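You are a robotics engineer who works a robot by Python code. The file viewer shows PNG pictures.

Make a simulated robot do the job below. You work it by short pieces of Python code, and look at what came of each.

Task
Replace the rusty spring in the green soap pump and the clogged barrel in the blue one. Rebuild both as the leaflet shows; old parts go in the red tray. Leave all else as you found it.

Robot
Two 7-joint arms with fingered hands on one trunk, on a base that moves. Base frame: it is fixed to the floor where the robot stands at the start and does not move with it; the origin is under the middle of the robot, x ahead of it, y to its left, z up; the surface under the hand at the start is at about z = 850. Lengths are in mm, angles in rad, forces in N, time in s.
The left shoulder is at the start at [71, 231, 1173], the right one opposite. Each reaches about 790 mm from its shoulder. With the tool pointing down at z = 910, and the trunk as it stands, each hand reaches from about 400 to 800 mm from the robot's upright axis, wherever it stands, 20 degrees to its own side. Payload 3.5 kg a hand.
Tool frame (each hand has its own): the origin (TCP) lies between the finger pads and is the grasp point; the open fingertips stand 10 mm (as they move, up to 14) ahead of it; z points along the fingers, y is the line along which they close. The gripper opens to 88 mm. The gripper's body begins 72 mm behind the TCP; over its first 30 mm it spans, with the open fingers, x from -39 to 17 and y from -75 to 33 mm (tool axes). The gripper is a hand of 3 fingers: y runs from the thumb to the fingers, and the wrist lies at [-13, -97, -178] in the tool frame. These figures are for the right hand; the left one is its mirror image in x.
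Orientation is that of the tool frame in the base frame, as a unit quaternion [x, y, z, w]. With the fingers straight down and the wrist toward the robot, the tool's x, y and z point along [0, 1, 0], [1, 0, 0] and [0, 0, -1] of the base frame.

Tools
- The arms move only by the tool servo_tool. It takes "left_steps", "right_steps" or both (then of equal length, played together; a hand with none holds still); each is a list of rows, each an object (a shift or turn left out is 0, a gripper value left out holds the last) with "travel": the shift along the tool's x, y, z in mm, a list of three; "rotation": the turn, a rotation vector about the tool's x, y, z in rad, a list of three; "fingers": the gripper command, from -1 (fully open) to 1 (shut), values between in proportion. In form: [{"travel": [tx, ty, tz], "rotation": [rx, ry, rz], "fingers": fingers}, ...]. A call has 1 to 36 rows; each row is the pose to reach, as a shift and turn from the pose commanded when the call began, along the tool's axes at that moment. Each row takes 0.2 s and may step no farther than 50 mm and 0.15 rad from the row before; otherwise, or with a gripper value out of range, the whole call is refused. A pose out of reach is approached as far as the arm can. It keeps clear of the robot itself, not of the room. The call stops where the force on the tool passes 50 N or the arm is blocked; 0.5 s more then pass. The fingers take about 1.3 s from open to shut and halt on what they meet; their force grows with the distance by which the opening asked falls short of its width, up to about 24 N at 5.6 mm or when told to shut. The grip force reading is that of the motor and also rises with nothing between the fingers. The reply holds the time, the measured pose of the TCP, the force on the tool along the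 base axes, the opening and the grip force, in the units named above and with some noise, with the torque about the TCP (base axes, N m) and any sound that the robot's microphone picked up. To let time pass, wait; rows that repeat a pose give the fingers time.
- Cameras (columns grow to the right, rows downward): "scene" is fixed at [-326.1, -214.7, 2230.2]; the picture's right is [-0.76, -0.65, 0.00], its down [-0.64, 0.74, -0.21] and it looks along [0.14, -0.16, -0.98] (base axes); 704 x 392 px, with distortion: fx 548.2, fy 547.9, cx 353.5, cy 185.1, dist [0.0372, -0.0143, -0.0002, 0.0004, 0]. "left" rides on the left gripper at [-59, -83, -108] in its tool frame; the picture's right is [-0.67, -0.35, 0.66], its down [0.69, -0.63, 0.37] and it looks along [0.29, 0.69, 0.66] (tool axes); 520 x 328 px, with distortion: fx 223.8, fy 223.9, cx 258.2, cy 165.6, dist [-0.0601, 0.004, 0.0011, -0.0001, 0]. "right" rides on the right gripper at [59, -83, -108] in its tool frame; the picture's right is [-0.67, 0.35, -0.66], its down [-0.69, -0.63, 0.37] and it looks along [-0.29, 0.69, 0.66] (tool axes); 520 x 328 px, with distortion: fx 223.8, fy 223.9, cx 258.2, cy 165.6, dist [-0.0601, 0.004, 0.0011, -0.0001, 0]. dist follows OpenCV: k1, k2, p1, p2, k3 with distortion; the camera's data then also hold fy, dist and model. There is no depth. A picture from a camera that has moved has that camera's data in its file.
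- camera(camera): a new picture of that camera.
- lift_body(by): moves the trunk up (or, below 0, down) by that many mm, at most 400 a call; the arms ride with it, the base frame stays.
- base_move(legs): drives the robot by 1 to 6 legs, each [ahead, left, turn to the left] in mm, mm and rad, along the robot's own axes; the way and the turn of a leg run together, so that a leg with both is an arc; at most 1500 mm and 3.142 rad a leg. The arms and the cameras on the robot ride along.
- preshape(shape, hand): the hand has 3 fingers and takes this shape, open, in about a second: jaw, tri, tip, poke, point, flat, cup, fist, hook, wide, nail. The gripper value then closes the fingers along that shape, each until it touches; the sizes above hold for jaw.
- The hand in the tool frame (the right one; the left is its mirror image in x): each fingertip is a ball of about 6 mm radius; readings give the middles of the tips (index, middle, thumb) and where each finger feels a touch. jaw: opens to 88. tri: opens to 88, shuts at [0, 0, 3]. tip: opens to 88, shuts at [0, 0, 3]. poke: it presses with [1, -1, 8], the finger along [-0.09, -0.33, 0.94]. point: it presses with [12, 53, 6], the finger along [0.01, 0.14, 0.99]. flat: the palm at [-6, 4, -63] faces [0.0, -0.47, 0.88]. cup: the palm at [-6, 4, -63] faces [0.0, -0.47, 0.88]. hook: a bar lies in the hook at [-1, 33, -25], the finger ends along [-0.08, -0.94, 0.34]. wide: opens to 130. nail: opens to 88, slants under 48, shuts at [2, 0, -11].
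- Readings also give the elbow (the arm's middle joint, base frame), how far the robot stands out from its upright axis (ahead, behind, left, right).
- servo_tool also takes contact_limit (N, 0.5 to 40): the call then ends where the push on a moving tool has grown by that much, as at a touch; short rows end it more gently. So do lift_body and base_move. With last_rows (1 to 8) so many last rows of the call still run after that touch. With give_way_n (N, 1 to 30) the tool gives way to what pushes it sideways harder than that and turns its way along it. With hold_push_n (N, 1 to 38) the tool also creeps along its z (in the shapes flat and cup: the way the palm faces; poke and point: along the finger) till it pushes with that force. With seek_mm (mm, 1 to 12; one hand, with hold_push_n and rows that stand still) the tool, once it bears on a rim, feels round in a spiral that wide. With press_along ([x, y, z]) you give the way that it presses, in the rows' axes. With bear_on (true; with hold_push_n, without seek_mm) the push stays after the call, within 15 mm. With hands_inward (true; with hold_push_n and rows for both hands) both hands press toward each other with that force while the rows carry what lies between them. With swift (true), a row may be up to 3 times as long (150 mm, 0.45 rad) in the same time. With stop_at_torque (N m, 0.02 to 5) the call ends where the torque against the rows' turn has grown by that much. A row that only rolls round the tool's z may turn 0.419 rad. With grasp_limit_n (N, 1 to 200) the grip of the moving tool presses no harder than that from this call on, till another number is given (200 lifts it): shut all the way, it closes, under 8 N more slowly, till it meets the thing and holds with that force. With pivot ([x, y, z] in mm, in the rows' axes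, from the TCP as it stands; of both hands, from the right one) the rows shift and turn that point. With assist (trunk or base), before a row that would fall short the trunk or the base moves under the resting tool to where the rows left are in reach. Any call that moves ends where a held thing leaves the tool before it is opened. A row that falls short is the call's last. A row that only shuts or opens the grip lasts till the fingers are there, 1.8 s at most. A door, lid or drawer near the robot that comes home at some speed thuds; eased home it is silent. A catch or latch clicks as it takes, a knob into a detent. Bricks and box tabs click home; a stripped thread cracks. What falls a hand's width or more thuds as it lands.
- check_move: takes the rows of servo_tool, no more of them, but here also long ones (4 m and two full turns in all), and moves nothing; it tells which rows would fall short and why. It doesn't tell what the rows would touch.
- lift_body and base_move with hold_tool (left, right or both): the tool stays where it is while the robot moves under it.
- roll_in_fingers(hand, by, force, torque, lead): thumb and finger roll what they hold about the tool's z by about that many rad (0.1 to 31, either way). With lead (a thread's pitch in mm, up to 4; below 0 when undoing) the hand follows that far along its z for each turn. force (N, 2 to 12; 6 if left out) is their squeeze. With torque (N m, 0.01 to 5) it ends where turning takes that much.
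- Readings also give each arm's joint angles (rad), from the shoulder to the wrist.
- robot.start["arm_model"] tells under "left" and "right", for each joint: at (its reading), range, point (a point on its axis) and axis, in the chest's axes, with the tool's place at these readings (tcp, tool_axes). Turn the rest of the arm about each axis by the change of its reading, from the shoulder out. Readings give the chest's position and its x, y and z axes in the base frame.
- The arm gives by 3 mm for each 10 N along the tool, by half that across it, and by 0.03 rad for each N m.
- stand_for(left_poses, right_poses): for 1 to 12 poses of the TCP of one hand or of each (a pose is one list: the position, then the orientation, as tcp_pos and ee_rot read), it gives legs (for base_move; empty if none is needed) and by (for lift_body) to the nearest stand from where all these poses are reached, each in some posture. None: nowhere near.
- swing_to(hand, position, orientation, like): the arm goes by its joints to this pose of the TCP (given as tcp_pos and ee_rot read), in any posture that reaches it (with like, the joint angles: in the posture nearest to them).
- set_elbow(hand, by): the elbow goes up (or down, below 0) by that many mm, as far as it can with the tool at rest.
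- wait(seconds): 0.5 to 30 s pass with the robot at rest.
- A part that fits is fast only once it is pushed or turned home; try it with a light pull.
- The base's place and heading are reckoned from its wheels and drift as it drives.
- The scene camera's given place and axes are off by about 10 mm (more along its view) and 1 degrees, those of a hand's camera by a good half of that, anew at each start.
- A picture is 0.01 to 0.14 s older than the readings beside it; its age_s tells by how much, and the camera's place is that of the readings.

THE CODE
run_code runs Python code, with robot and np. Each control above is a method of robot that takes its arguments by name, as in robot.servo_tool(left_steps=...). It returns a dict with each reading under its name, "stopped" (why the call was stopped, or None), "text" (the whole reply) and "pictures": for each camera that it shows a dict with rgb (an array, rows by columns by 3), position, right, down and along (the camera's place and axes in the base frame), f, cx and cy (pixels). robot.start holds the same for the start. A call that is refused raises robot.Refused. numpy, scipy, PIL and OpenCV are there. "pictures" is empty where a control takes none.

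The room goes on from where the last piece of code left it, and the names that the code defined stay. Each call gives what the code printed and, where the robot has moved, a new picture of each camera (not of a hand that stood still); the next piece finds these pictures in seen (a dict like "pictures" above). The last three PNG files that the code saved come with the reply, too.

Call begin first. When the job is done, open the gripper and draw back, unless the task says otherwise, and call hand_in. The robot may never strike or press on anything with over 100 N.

Request:
begin()

```text
The code runs in /workdir/runs/start0.
time: 0.0
left_tcp_pos: [464.7, -50.9, 1185.6]
left_ee_rot: [0.706, 0.708, -0.001, -0.001]
left_ft_force: [-0.3, -0.2, 0.0]
left_ft_torque: [0.0, 0.01, 0.02]
left_grip_width: 87.5
left_gripper_force: 0.0
left_shape: jaw
left_fingertips: [[-4.4, 48.6, 1.9], [8.1, 49.9, 3.4], [-0.5, -49.4, 1.9]]
left_joint angles: [2.283, 0.651, -1.396, 1.648, 2.128, -1.833, 2.079]
left_elbow: [317.4, 247.3, 1352.3]
right_tcp_pos: [391.4, -401.9, 1140.9]
right_ee_rot: [0.707, 0.708, -0.001, -0.001]
right_ft_force: [-0.3, 0.3, -0.3]
right_ft_torque: [0.0, 0.0, -0.01]
right_grip_width: 87.5
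right_gripper_force: 0.1
right_shape: jaw
right_fingertips: [[5.1, 48.7, 2.8], [-8.5, 50.1, 2.7], [-0.3, -50.4, 0.8]]
right_joint angles: [0.738, 2.459, -0.546, 2.133, 2.395, -0.864, 0.511]
right_elbow: [8.7, -448.7, 1356.1]
trunk travel left (down, up): [-225.0, 230.0]
robot x, y, heading: [-3.8, -3.7, 0.001]
stands out: [529.0, 230.0, 310.0, 520.0]
chest position: [14.8, -1.7, 1148.5]
chest axes: [[0.9899, 0.0002, -0.142], [0.0, 1.0, 0.0014], [0.142, -0.0014, 0.9899]]
at 0 s; pictures: scene, right, left
```

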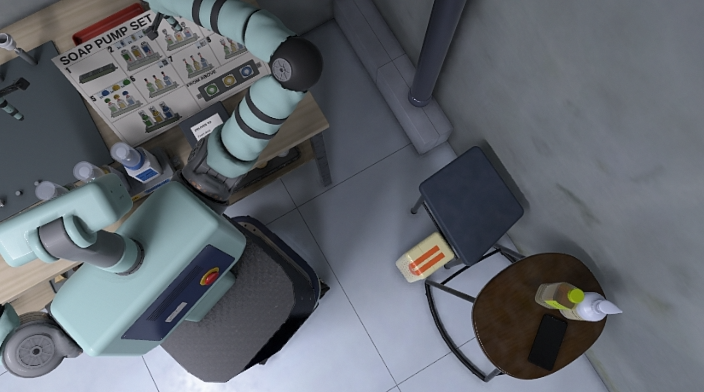

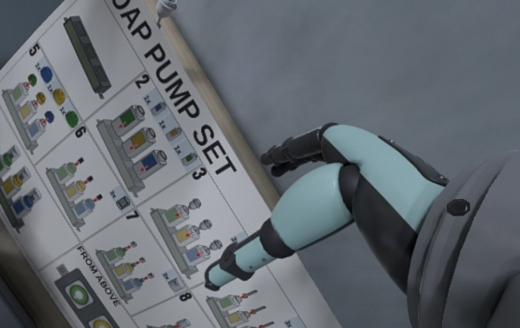

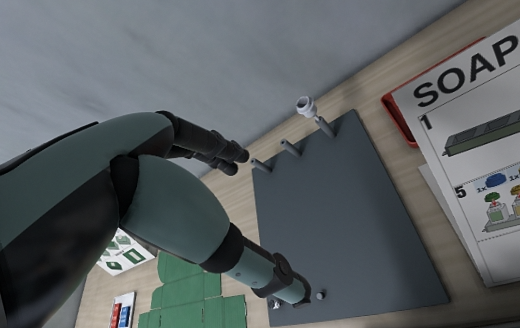

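```python
import numpy as np, cv2, os, json
from PIL import Image
print(robot.start.keys())
for k,p in robot.start['pictures'].items():
    print(k,{a:(b if a!='rgb' else b.shape) for a,b in p.items()})
print(robot.start['arm_model'])
def save(img,name,s=2,box=None):
    if isinstance(img,dict): img=img['rgb']
    if box is not None: img=img[box[1]:box[3],box[0]:box[2]]
    Image.fromarray(cv2.resize(np.ascontiguousarray(img),None,fx=s,fy=s,interpolation=cv2.INTER_CUBIC)).save(name+'.png')
P=robot.start['pictures']
save(P['scene'],'a',4,(0,0,352,260))
save(P['right'],'b',3)
save(P['left'],'c',3)
print([m for m in dir(robot) if not m.startswith('_')])
```

```text
dict_keys(['stopped', 'text', 'time', 'left_tcp_pos', 'left_ee_rot', 'left_ft_force', 'left_ft_torque', 'left_grip_width', 'left_gripper_force', 'left_shape', 'left_fingertips', 'left_joint angles', 'left_elbow', 'right_tcp_pos', 'right_ee_rot', 'right_ft_force', 'right_ft_torque', 'right_grip_width', 'right_gripper_force', 'right_shape', 'right_fingertips', 'right_joint angles', 'right_elbow', 'trunk travel left (down, up)', 'robot x, y, heading', 'stands out', 'chest position', 'chest axes', 'pictures', 'arm_model'])
scene {'position': array([-326.1, -214.7, 2230.2]), 'right': array([-0.7561, -0.6544,  0.    ]), 'down': array([-0.6398,  0.7393, -0.2099]), 'along': array([ 0.1374, -0.1587, -0.9777]), 'f': 548.2, 'cx': 353.5, 'cy': 185.1, 'fy': 547.9, 'dist': array([ 0.0372, -0.0143, -0.0002,  0.0004,  0.    ]), 'model': 'radial', 'age_s': 0.107, 'rgb': (392, 704, 3)}
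right {'position': array([ 309.1, -344.1, 1250. ]), 'right': array([ 0.3486, -0.6706,  0.6548]), 'down': array([-0.6296, -0.6851, -0.3664]), 'along': array([ 0.6943, -0.2845, -0.661 ]), 'f': 223.8, 'cx': 258.2, 'cy': 165.6, 'fy': 223.9, 'dist': array([-0.0601,  0.004 ,  0.0011, -0.0001,  0.    ]), 'model': 'radial', 'age_s': 0.118, 'rgb': (328, 520, 3)}
left {'position': array([ 380.9, -109.9, 1294.3]), 'right': array([-0.349 , -0.6693, -0.656 ]), 'down': array([-0.63  ,  0.6857, -0.3645]), 'along': array([ 0.6937,  0.286 , -0.661 ]), 'f': 223.8, 'cx': 258.2, 'cy': 165.6, 'fy': 223.9, 'dist': array([-0.0601,  0.004 ,  0.0011, -0.0001,  0.    ]), 'model': 'radial', 'age_s': 0.101, 'rgb': (328, 520, 3)}
{'left': {'at': [2.28359, 0.65118, -1.39696, 1.64759, 2.12703, -1.83329, 2.07956], 'range': [[-1.15192, 2.96706], [-0.40143, 2.56563], [-2.56563, 2.56563], [0.03491, 2.51327], [-2.86234, 2.86234], [-2.86234, 2.86234], [-3.00197, 3.00197]], 'point': [[37.2, 174.7, 0.7], [52.2, 232.4, 32.1], [116.3, 245.7, 94.4], [269.8, 248.4, 241.6], [298.6, 159.4, 262.7], [315.7, -34.3, 265.1], [354.7, -34.3, 226.4]], 'axis': [[0.0005, -0.9558, -0.2942], [-0.6556, -0.2224, 0.7216], [-0.7088, -0.148, -0.6897], [0.6907, 0.0523, -0.7212], [-0.088, 0.9961, -0.012], [-0.8876, 0.4215, -0.1857], [-0.7101, 0.0015, 0.7041]], 'slides': [False, False, False, False, False, False, False], 'tcp': [437.1, -47.3, 103.0], 'tool_axes': [[0.0001, 1.0, -0.002], [0.9897, 0.0002, 0.1433], [0.1433, -0.002, -0.9897]]}, 'right': {'at': [0.7388, 2.45865, -0.54699, 2.13349, 2.39389, -0.86307, 0.51173], 'range': [[-1.15192, 2.96706], [-0.40143, 2.56563], [-2.56563, 2.56563], [0.03491, 2.51327], [-2.86234, 2.86234], [-2.86234, 2.86234], [-3.00197, 3.00197]], 'point': [[37.1, -171.4, 1.2], [50.5, -237.2, 6.2], [16.6, -298.0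, 63.9], [-35.8, -445.6, 207.8], [58.9, -447.7, 223.1], [249.4, -410.8, 211.4], [288.4, -410.9, 172.7]], 'axis': [[-0.0009, -0.9549, 0.2969], [-0.7378, -0.1998, -0.6448], [-0.3751, -0.6728, 0.6377], [-0.0955, 0.7123, 0.6953], [0.98, 0.1898, -0.0599], [0.6536, -0.7552, -0.0497], [0.71, -0.0015, -0.7042]], 'slides': [False, False, False, False, False, False, False], 'tcp': [370.7, -398.5, 49.3], 'tool_axes': [[0.0001, 1.0, -0.0019], [0.9897, 0.0001, 0.1432], [0.1432, -0.0019, -0.9897]]}}
['Refused', 'start']
at 0 s; pictures: a.png, b.png, c.png
```

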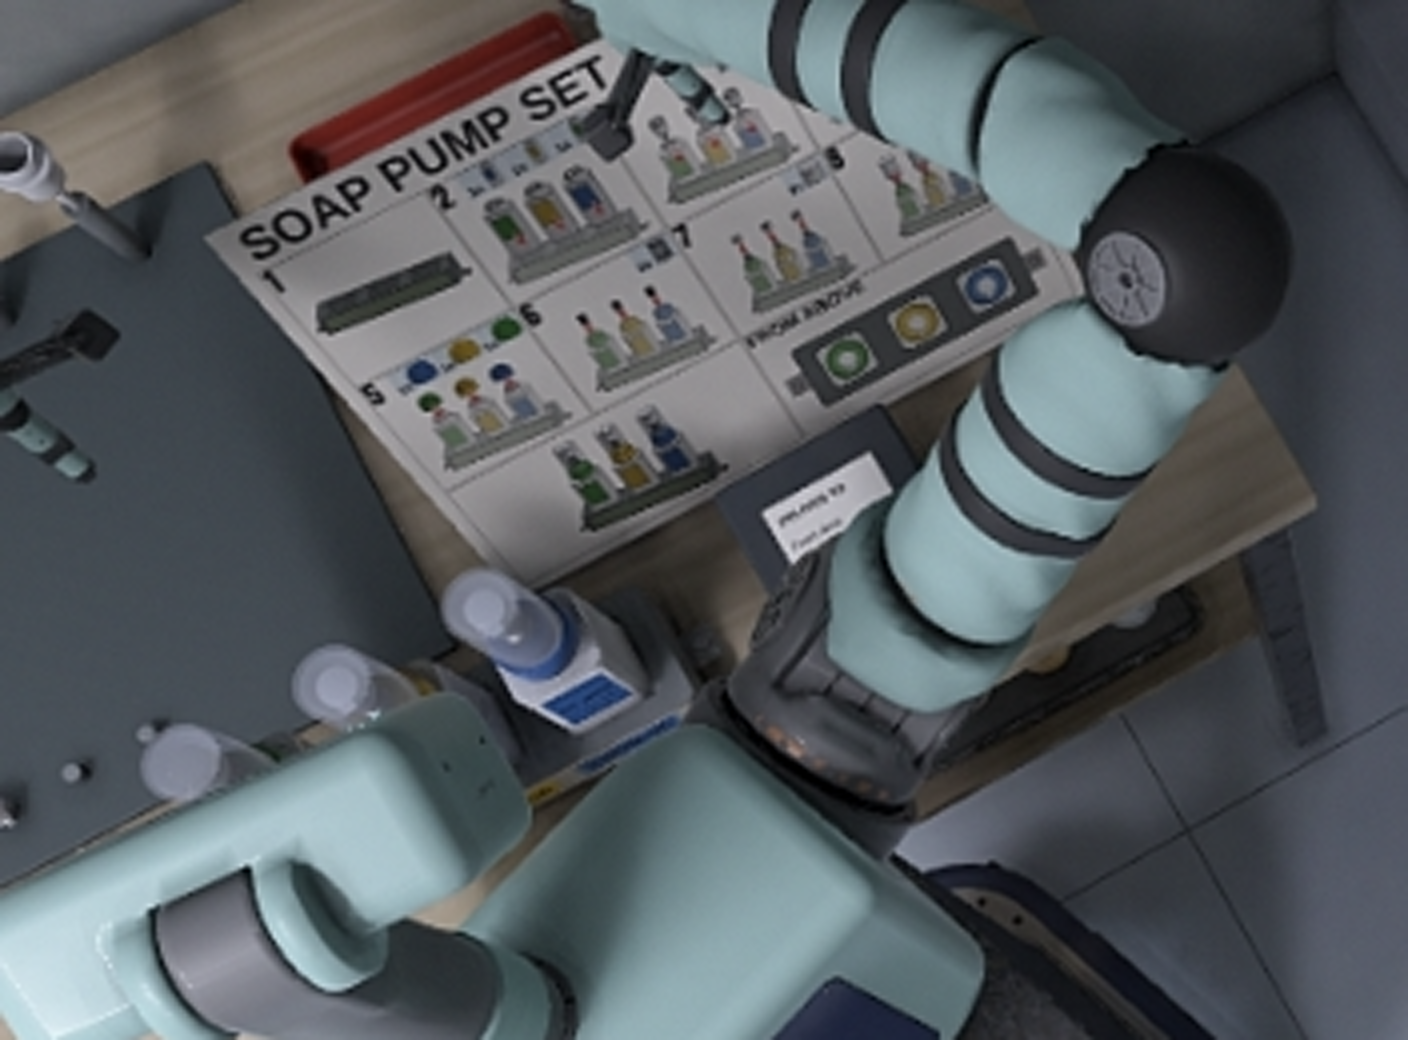

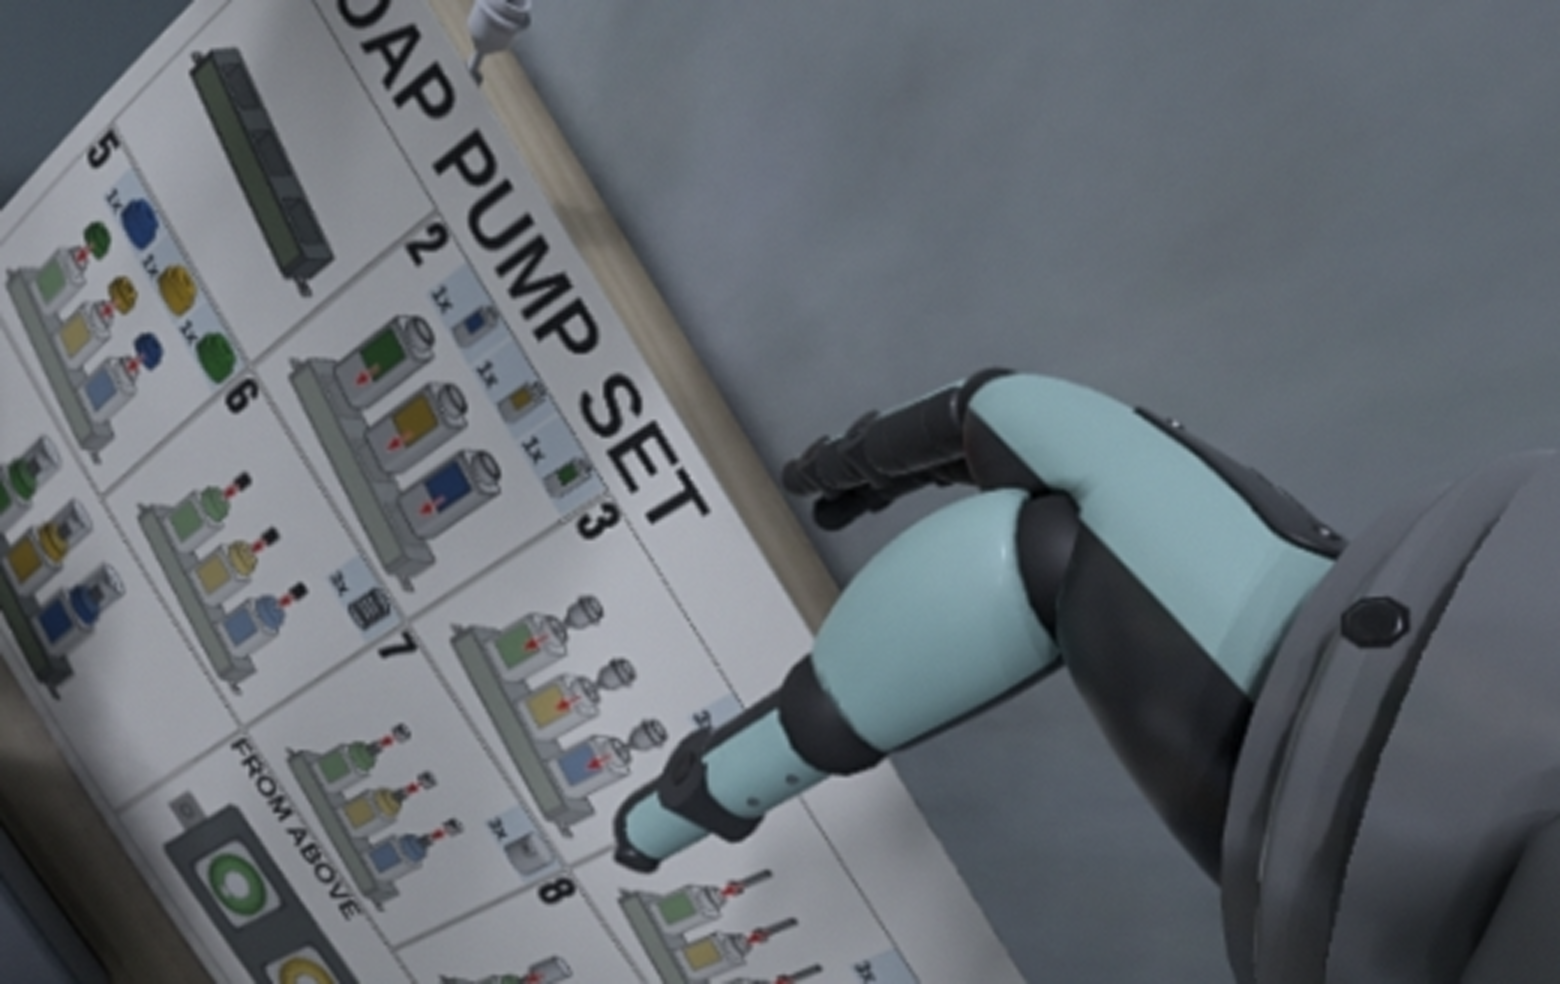

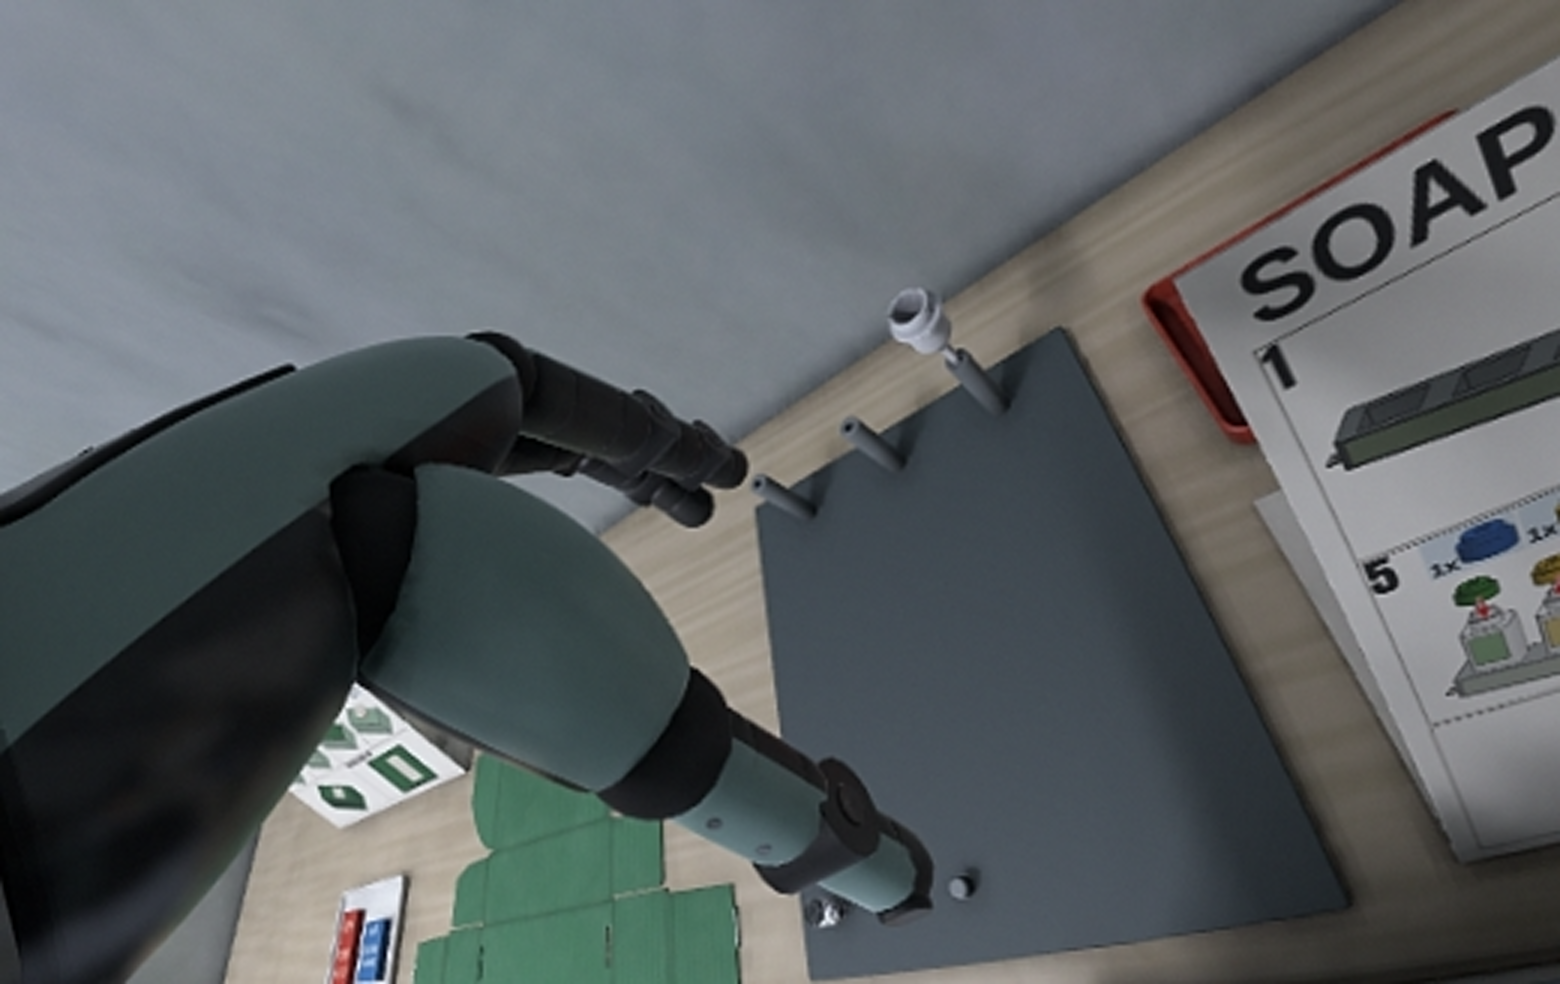

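```python
from scipy.spatial.transform import Rotation as Rot
import time
np.set_printoptions(precision=2,suppress=True,linewidth=160)
def Kd(p): return np.array([[p['f'],0,p['cx']],[0,p.get('fy',p['f']),p['cy']],[0,0,1.]]),np.array(p.get('dist',np.zeros(5)),float)
def Rc(p): return np.array([p['right'],p['down'],p['along']]).T
def ray(p,u,v):
    K,d=Kd(p)
    n=cv2.undistortPointsIter(np.array([[[u,v]]],float),K,d,None,None,(3,100,1e-9))[0,0]
    r=Rc(p)@np.array([n[0],n[1],1.]); return r/np.linalg.norm(r)
def onz(p,u,v,z):
    r=ray(p,u,v); o=np.array(p['position']); return o+r*(z-o[2])/r[2]
def proj(p,X):
    X=np.atleast_2d(np.array(X,float)); c=(X-np.array(p['position']))@Rc(p)
    K,d=Kd(p); x=c[:,0]/c[:,2]; y=c[:,1]/c[:,2]; r2=x*x+y*y
    k=1+d[0]*r2+d[1]*r2*r2+d[4]*r2**3
    xd=x*k+2*d[2]*x*y+d[3]*(r2+2*x*x); yd=y*k+d[2]*(r2+2*y*y)+2*d[3]*x*y
    o=np.stack([K[0,0]*xd+K[0,2],K[1,1]*yd+K[1,2]],1)
    o[(c[:,2]<=0)|(r2>4)]=-1e4
    return o
def tri(obs):
    A=np.zeros((3,3));b=np.zeros(3);L=[]
    for p,u,v in obs:
        r=ray(p,u,v);o=np.array(p['position']);M=np.eye(3)-np.outer(r,r);A+=M;b+=M@o;L.append((M,o))
    X=np.linalg.solve(A,b); return X,[round(float(np.linalg.norm(M@(X-o))),1) for M,o in L]
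S,Lp,Rp=P['scene'],P['left'],P['right']
print('barrel top',tri([(S,12/4,152/4),(Lp,912/3,310/3)]))
print('peg base',tri([(S,145/4,252/4),(Lp,1000/3,408/3)]))
print('mat corner',tri([(S,207/4,162/4),(Lp,1062/3,327/3)]))
print('mat corner near',tri([(S,455/4,648/4),(Lp,1350/3,905/3)]))
print('leaflet TL',tri([(S,206/4,236/4),(Lp,1172/3,280/3)]))
print('leaflet BL',tri([(S,525/4,588/4),(Lp,1458/3,860/3)]))
print('stud',tri([(S,73/4,772/4),(Lp,960/3,886/3)]))
print('tray',tri([(S,292/4,140/4),(Lp,1146/3,295/3)]))
for n,(u,v) in dict(b=(485,605),y=(330,685),g=(180,762)).items():
    print(n,onz(S,u/4,v/4,1000),onz(S,u/4,v/4,1050))
print(onz(S,1315/4,500/4,850),onz(S,565/4,15/4,870))
```

```text
barrel top (array([ 736.05, -132.68,  983.19]), [3.5, 3.5])
peg base (array([ 794.66, -130.76,  766.4 ]), [2.9, 2.9])
mat corner (array([ 756.78, -207.34,  836.67]), [1.5, 1.5])
mat corner near (array([370.14, -78.55, 861.47]), [2.2, 2.2])
leaflet TL (array([ 515.27, -178.82, 1108.09]), [2.0, 2.0])
leaflet BL (array([ 364.46, -131.2 ,  860.73]), [6.7, 6.7])
stud (array([482.24, 116.51, 854.58]), [18.3, 18.3])
tray (array([ 710.92, -255.99,  853.94]), [0.0, 0.0])
b [ 305.25 -123.44 1000.  ] [ 279.59 -127.15 1050.  ]
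y [ 337.28  -32.71 1000.  ] [ 310.32  -40.1  1050.  ]
g [ 367.76   53.19 1000.  ] [ 339.55   42.31 1050.  ]
[  23.28 -518.61  850.  ] [ 628.42 -439.2   870.  ]
at 0 s; pictures: none, as the robot has not moved
```

```python
def ortho(p,x0,x1,y0,y1,z,s=1.0,grid=100,name=None):
    # picture: up = +x, left = +y
    xs=np.arange(x1,x0,-1/s); ys=np.arange(y1,y0,-1/s)
    Y,X=np.meshgrid(ys,xs); uv=proj(p,np.stack([X.ravel(),Y.ravel(),np.full(X.size,z)],1)).astype(np.float32)
    im=cv2.remap(p['rgb'],uv[:,0].reshape(X.shape),uv[:,1].reshape(X.shape),cv2.INTER_CUBIC)
    if grid:
        for x in np.arange(np.ceil(x0/grid)*grid,x1,grid):
            r=int((x1-x)*s); cv2.line(im,(0,r),(im.shape[1],r),(255,255,0),1); cv2.putText(im,str(int(x)),(2,r-2),0,0.4,(255,255,0),1)
        for y in np.arange(np.ceil(y0/grid)*grid,y1,grid):
            c=int((y1-y)*s); cv2.line(im,(c,0),(c,im.shape[0]),(255,255,0),1); cv2.putText(im,str(int(y)),(c+2,12),0,0.4,(255,255,0),1)
    if name: Image.fromarray(im).save(name+'.png')
    return im
ortho(S,-1400,1200,-2000,1000,0,0.4,200,'a');
ortho(S,-100,900,-800,400,850,1,100,'b');
ortho(Lp,200,1100,-400,800,850,1,100,'c');
```

```text
at 0 s; pictures: a.png, b.png, c.png
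```

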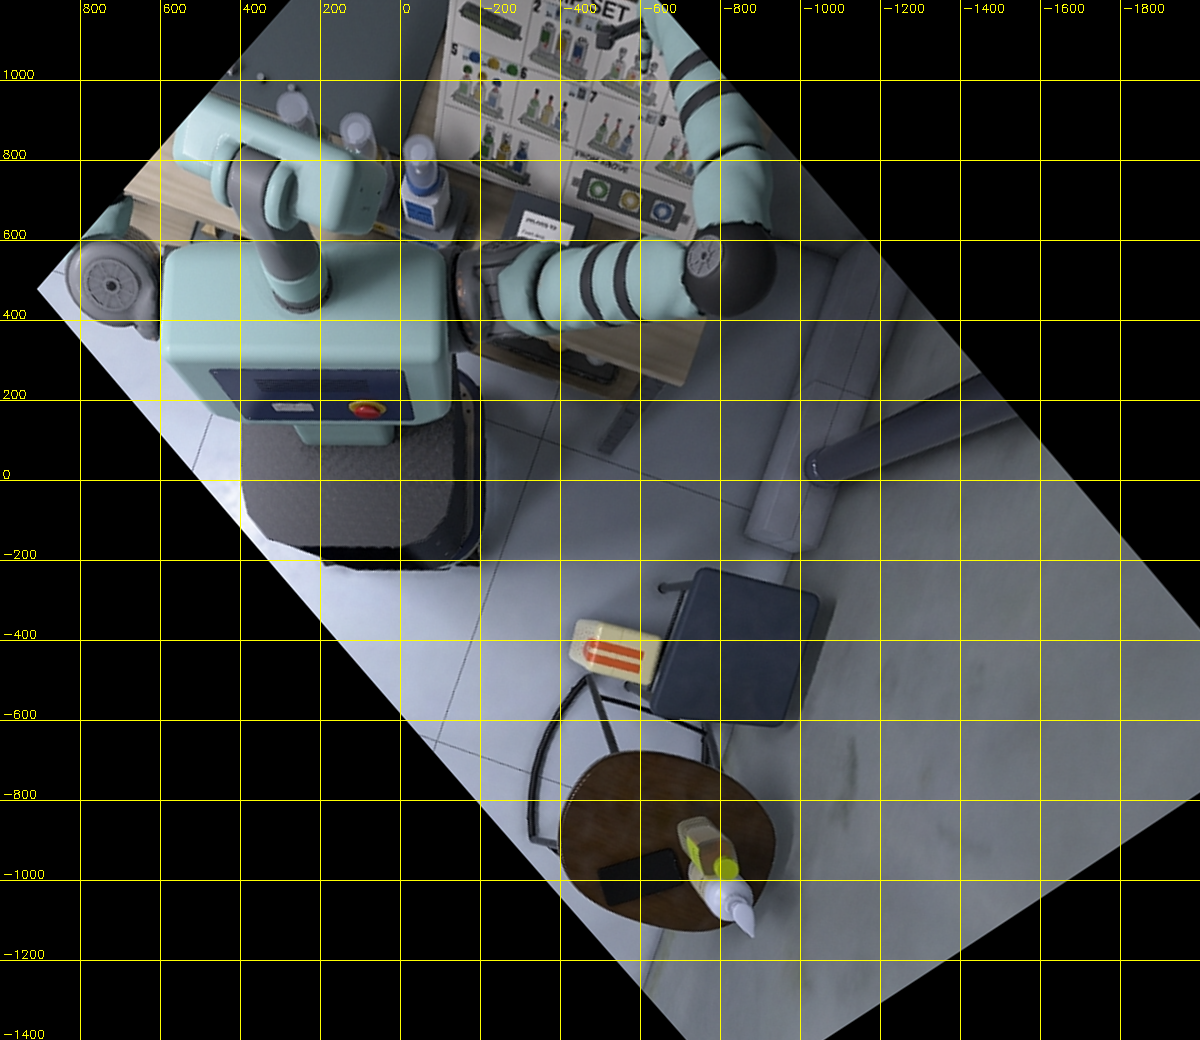

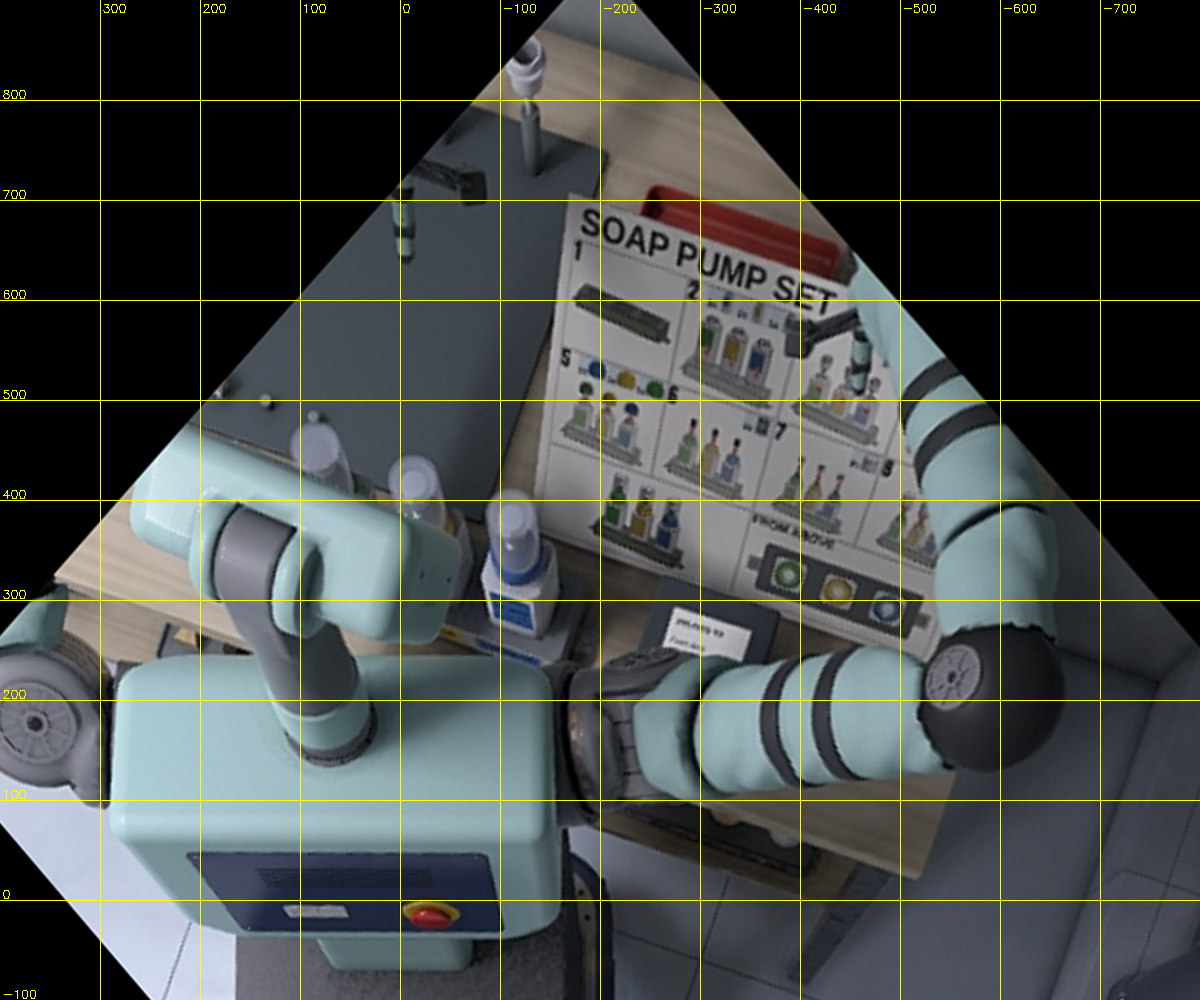

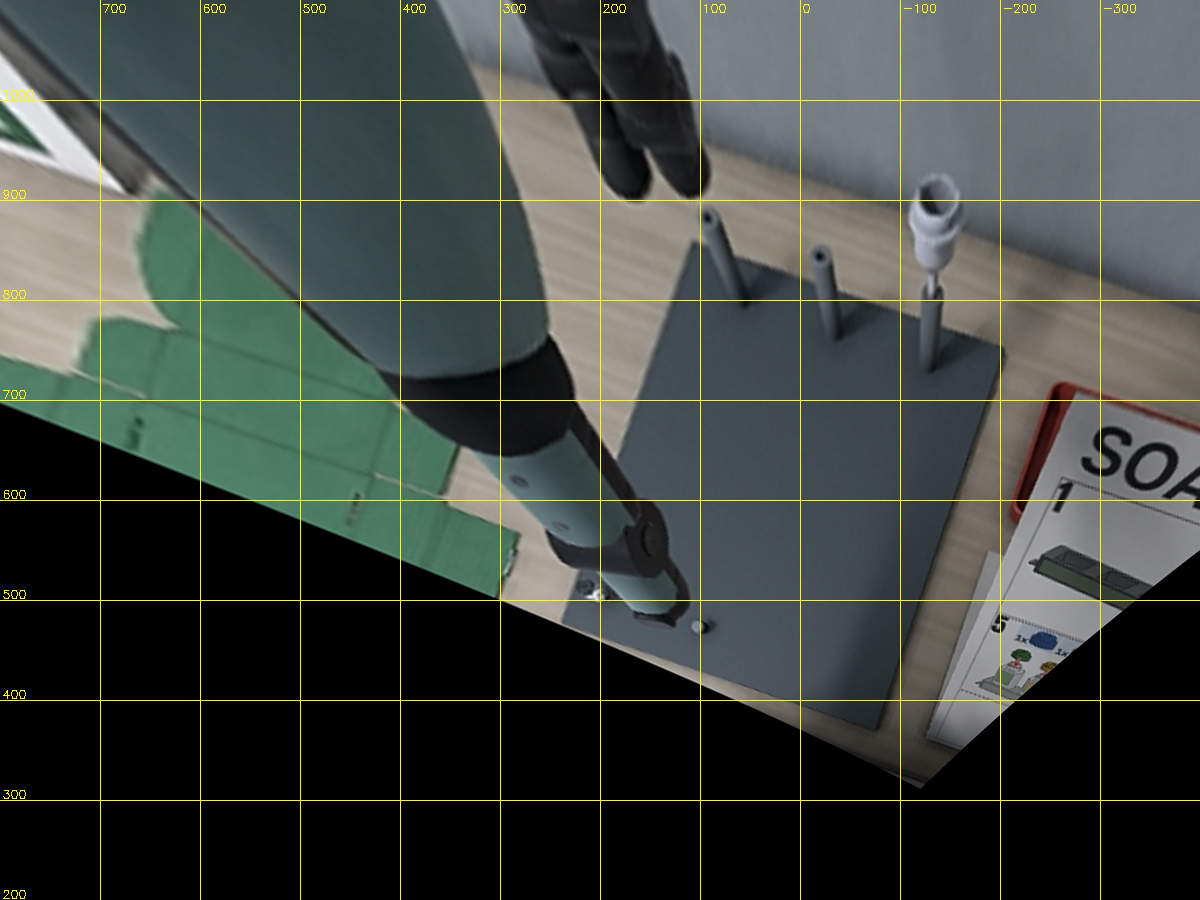

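```python
TH=-0.342
RT=Rot.from_euler('z',TH).as_matrix()   # table axes in base frame
def T2B(p): return RT@np.array(p,float)
def B2T(p): return RT.T@np.array(p,float)
last=dict(robot.start)
def upd(r,show=False):
    global last
    for k,v in r.items():
        if k!='pictures': last[k]=v
    if r.get('stopped'): print('STOPPED:',r['stopped'])
    if show: print(r['text'])
    return r
r=upd(robot.base_move(legs=[[-140,130,0],[0,0,TH]]),True)
```

```text
time: 3.1
left_tcp_pos: [277.5, -69.4, 1185.2]
left_ee_rot: [0.817, 0.577, 0.0, -0.002]
left_ft_force: [-0.8, 0.0, -0.2]
left_ft_torque: [0.01, 0.0, -0.02]
left_grip_width: 87.5
left_gripper_force: 0.1
left_shape: jaw
left_fingertips: [[-4.4, 48.6, 1.9], [8.1, 49.9, 3.4], [-0.5, -49.4, 1.9]]
left_joint angles: [2.285, 0.649, -1.398, 1.646, 2.129, -1.834, 2.079]
left_elbow: [234.2, 260.2, 1349.7]
right_tcp_pos: [89.4, -375.1, 1140.0]
right_ee_rot: [0.817, 0.576, 0.001, -0.002]
right_ft_force: [0.2, 0.4, -0.3]
right_ft_torque: [0.0, 0.0, 0.01]
right_grip_width: 87.6
right_gripper_force: 0.0
right_shape: jaw
right_fingertips: [[5.1, 48.7, 2.8], [-8.5, 50.1, 2.7], [-0.3, -50.4, 0.8]]
right_joint angles: [0.74, 2.457, -0.548, 2.133, 2.396, -0.866, 0.51]
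right_elbow: [-286.0, -291.5, 1360.1]
trunk travel left (down, up): [-225.0, 230.0]
robot x, y, heading: [-143.1, 135.3, -0.341]
stands out: [529.0, 265.0, 309.0, 521.0]
chest position: [-130.5, 127.8, 1148.0]
chest axes: [[0.9329, -0.331, -0.1422], [0.3346, 0.9424, 0.0019], [0.1334, -0.0493, 0.9898]]
at 3 s; pictures: scene, right, left
```

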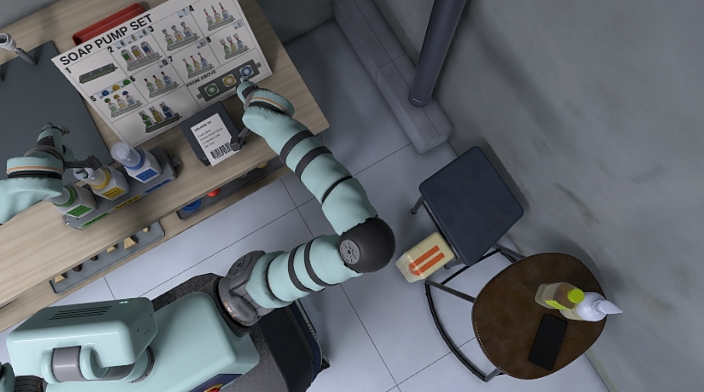

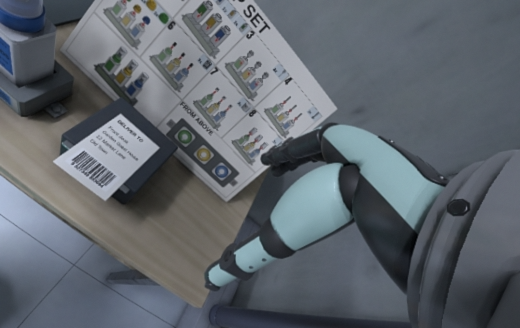

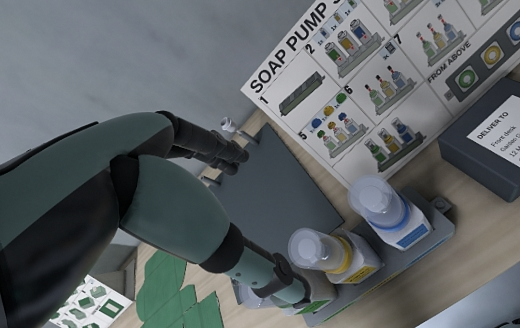

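```python
def tp(p):
    q=dict(p)
    for k in('position','right','down','along'): q[k]=B2T(p[k])
    return q
def pose(h):
    return B2T(last[h+'_tcp_pos']), RT.T@Rot.from_quat(last[h+'_ee_rot']).as_matrix()
DOWN=np.array([[0,1,0],[1,0,0],[0,0,-1.]]).T
def Rz(a): return Rot.from_euler('z',a,degrees=True).as_matrix()
def Ry(a): return Rot.from_euler('y',a,degrees=True).as_matrix()
def Rx(a): return Rot.from_euler('x',a,degrees=True).as_matrix()
def ori(yaw=0,pitch=0,roll=0):
    # pitch>0: fingers tip forward (away from robot); yaw about vertical
    return Rz(yaw)@Ry(-pitch)@Rx(roll)@DOWN
def mkrows(h,way,step=40,astep=0.12,fingers=None,start=None):
    p0,R0=start if start is not None else pose(h); rows=[]; pp,Rp_=p0,R0
    for (p,R) in way:
        p=np.array(pp if p is None else p,float); R=Rp_ if R is None else R
        rv=Rot.from_matrix(Rp_.T@R).as_rotvec()
        n=max(1,int(np.ceil(max(np.linalg.norm(p-pp)/step,np.linalg.norm(rv)/astep))))
        for i in range(1,n+1):
            q=pp+(p-pp)*i/n; Q=Rp_@Rot.from_rotvec(rv*i/n).as_matrix()
            row={'travel':[float(x) for x in R0.T@(q-p0)],'rotation':[float(x) for x in Rot.from_matrix(R0.T@Q).as_rotvec()]}
            if fingers is not None: row['fingers']=float(fingers)
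            rows.append(row)
        pp,Rp_=p,R
    return rows
def stat(h):
    p,R=pose(h)
    print(h,'p',p,'z',R[:,2],'y',R[:,1],'F',B2T(last[h+'_ft_force']),'T',B2T(last[h+'_ft_torque']),'w',last[h+'_grip_width'],'gf',last[h+'_gripper_force'])
def check(h,way):
    rows=mkrows(h,way,step=150,astep=0.5)
    r=robot.check_move(**{h+'_steps':rows}); print(r['text']); return r
CAM={'left':(np.array([-59,-83,-108.]),np.array([[-0.67,-0.35,0.66],[0.69,-0.63,0.37],[0.29,0.69,0.66]]).T),
     'right':(np.array([59,-83,-108.]),np.array([[-0.67,0.35,-0.66],[-0.69,-0.63,0.37],[-0.29,0.69,0.66]]).T)}
for h in CAM:
    p,R=pose(h); c=tp(seen[h]); print(h,R.T@(c['position']-p),'\n',(R.T@Rc(c)).T)
def view(p,target,fov=40,size=(900,900),name=None,up=(0,0,1),marks=None):
    o=np.array(p['position']); a=np.array(target,float)-o; a/=np.linalg.norm(a)
    r=np.cross(a,up); r/=np.linalg.norm(r); d=np.cross(a,r)
    W,H=size; f=W/2/np.tan(np.radians(fov/2))
    U,V=np.meshgrid(np.arange(W)-W/2,np.arange(H)-H/2)
    D=a[None]+U.reshape(-1,1)/f*r+V.reshape(-1,1)/f*d
    uv=proj(p,o+D*100).astype(np.float32)
    im=cv2.remap(p['rgb'],uv[:,0].reshape(H,W),uv[:,1].reshape(H,W),cv2.INTER_CUBIC)
    v=dict(rgb=im,position=o,right=r,down=d,along=a,f=f,cx=W/2,cy=H/2)
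    if name: show(v,name,marks)
    return v
def show(v,name,marks=None,gain=1.0):
    im=np.clip(v['rgb'].astype(float)*gain,0,255).astype(np.uint8).copy()
    if marks is not None:
        for u,w in proj(v,marks):
            if u>-1000: cv2.drawMarker(im,(int(round(u)),int(round(w))),(255,0,255),cv2.MARKER_CROSS,12,1)
    Image.fromarray(im).save(name+'.png')
S=tp(seen['scene']);L1=tp(seen['left']);R1=tp(seen['right'])
view(L1,[330,70,950],70,(1100,900),'a');
view(R1,[400,-200,950],90,(1200,900),'b');
view(S,[330,70,900],22,(1200,900),'c',up=(1,0,0));
stat('left');stat('right')
```

```text
left [ -59.56  -84.29 -109.16] 
 [[-0.67 -0.35  0.66]
 [ 0.69 -0.63  0.37]
 [ 0.29  0.7   0.66]]
right [  58.6  -81.5 -107.5] 
 [[-0.67  0.35 -0.66]
 [-0.69 -0.63  0.37]
 [-0.28  0.69  0.66]]
left p [ 284.7    27.68 1185.2 ] z [-0.  0. -1.] y [ 1.  0. -0.] F [-0.75 -0.27 -0.2 ] T [ 0.01  0.   -0.02] w 87.5 gf 0.1
right p [ 210.02 -323.39 1140.  ] z [-0.  0. -1.] y [ 1. -0. -0.] F [ 0.05  0.44 -0.3 ] T [0.   0.   0.01] w 87.6 gf 0.0
at 3 s; pictures: a.png, b.png, c.png
```

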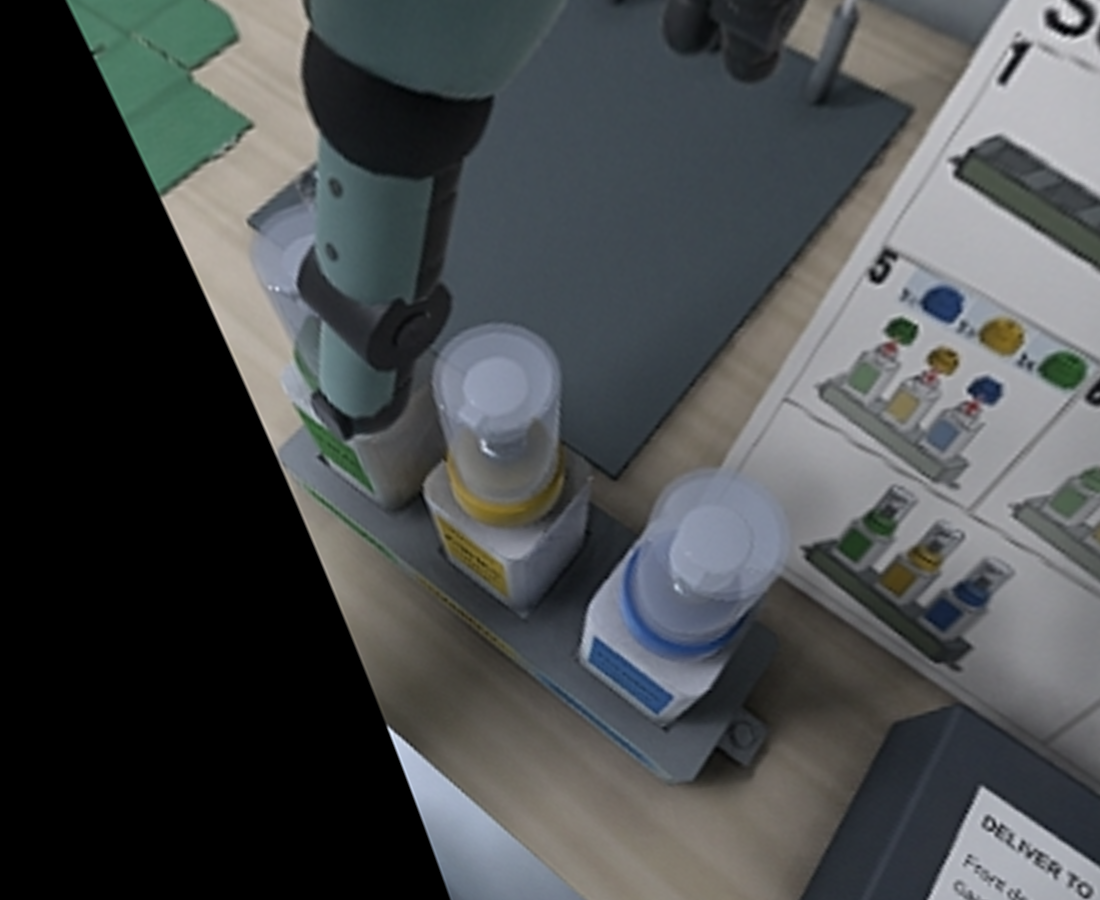

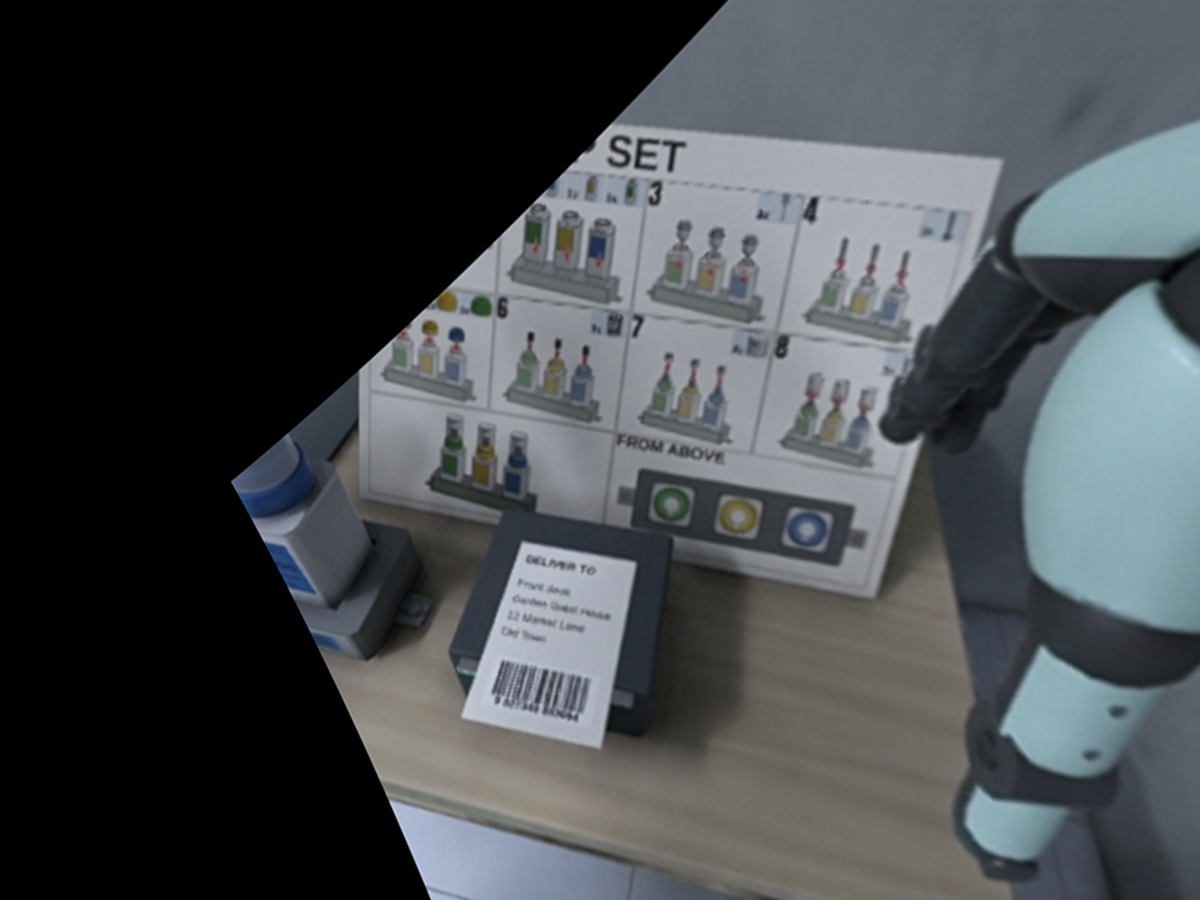

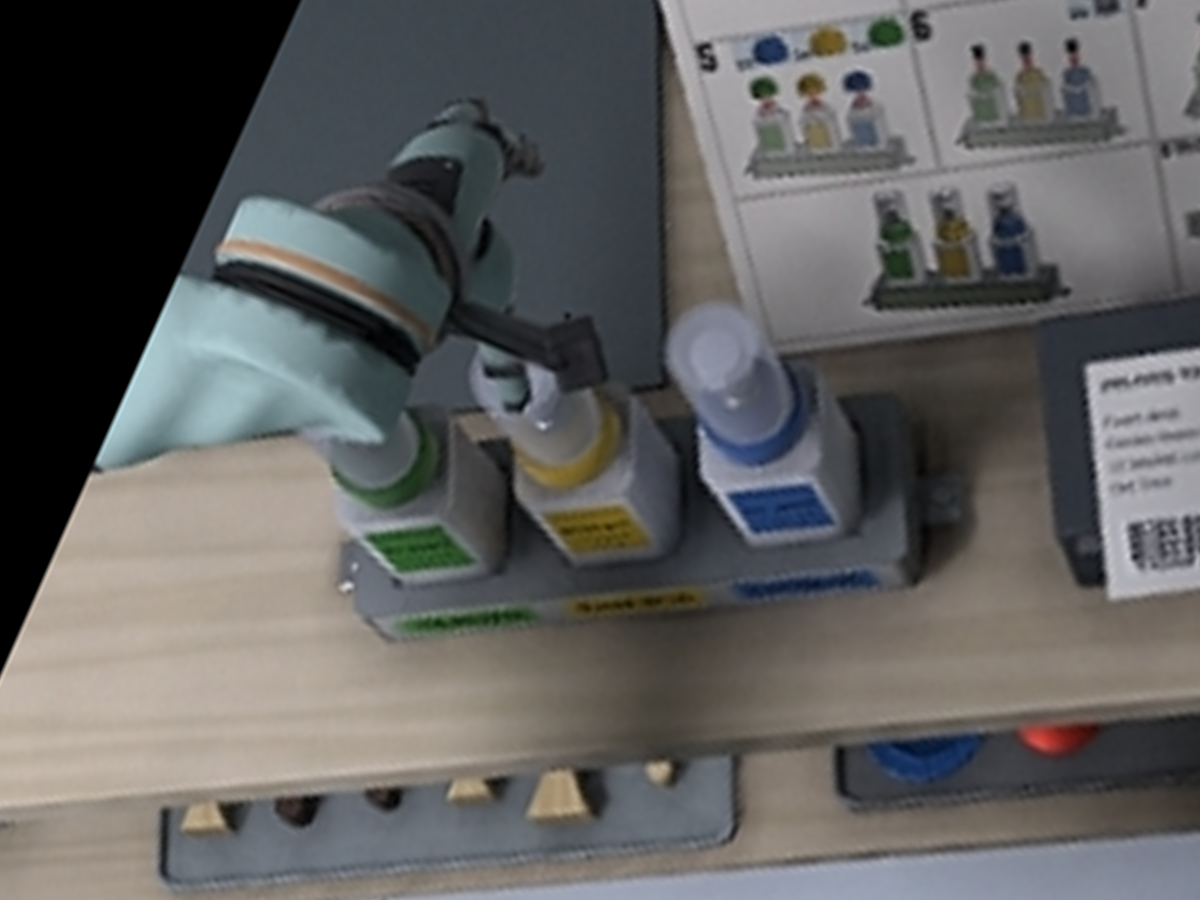

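```python
vR=view(R1,[400,-200,950],90,(1200,900))
print('TR',tri([(vR,1002,159),(S,237,-1)]))
print('BR',tri([(vR,877,598),(S,272,73)]))
print('BL',tri([(vR,360,497),(S,131.5,147)]))
def go(h,way,step=40,astep=0.12,fingers=None,quiet=False,hold=0,**kw):
    if isinstance(way,tuple): way=[way]
    pp,RR=pose(h); W=[]
    for p,R in way:
        pp=np.array(pp if p is None else p,float); RR=RR if R is None else R; W.append((pp,RR))
    rows=mkrows(h,W,step,astep,fingers)
    rows+= [rows[-1]]*hold
    assert len(rows)<=36,len(rows)
    r=upd(robot.servo_tool(**{h+'_steps':rows},**kw))
    p,R=pose(h); e=np.linalg.norm(p-W[-1][0]); ea=np.degrees(np.linalg.norm(Rot.from_matrix(R.T@W[-1][1]).as_rotvec()))
    if not quiet or e>3 or ea>2: stat(h); print('   err %.1f mm %.1f deg'%(e,ea))
    extra(r)
    return r
def extra(r):
    import re
    for l in r['text'].split('\n'):
        k=l.split(':')[0]
        if k.startswith(('left_','right_')) and not any(w in k for w in('touch','feel','mean')): continue
        if k in('time','trunk travel left (down, up)','robot x, y, heading','stands out','chest position','chest axes'): continue
        if l.strip(): print('  >',l)
def cam(h): return tp(robot.camera(camera=h)['pictures'][h])
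check('right',[([380,-300,1070],ori(0))])
```

```text
TR (array([ 469.53, -399.22, 1127.5 ]), [13.8, 13.8])
BR (array([ 410.14, -421.03,  824.93]), [0.2, 0.2])
BL (array([381.02,  -8.83, 871.62]), [4.3, 4.3])
every row is in reach
right fingertips at the last pose, as now bent (base frame): [[305.0, -420.0, 1071.0], [301.0, -434.0, 1070.0], [210.0, -392.0, 1072.0]]
at 3 s; pictures: scene
```

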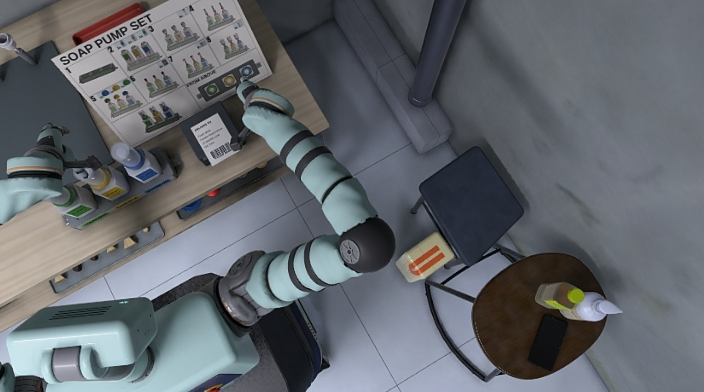

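```python
go('right',([340,-370,1080],ori(0)),fingers=1)
R2=cam('right')
go('right',([340,-370,990],ori(0)),fingers=1)
R3=cam('right')
view(R2,[470,-300,1000],80,(1400,1100),'a');
view(R3,[430,-290,930],80,(1400,1100),'b');
```

```text
right p [ 336.66 -365.14 1084.5 ] z [ 0.  0. -1.] y [1. 0. 0.] F [0.09 0.35 0.8 ] T [ 0.02 -0.02 -0.03] w 51.3 gf 0.0
   err 7.4 mm 0.2 deg
  > right joints allow a turn about the tool's z of: [1.745, -0.698]
right p [ 343.01 -374.34  990.1 ] z [ 0.  0. -1.] y [1. 0. 0.] F [-0.18 -0.38  0.5 ] T [ 0.   -0.01  0.  ] w 16.4 gf 10.0
   err 5.3 mm 0.2 deg
  > right joints allow a turn about the tool's z of: [0.175, -0.524]
at 7 s; pictures: scene, right, a.png, b.png
```

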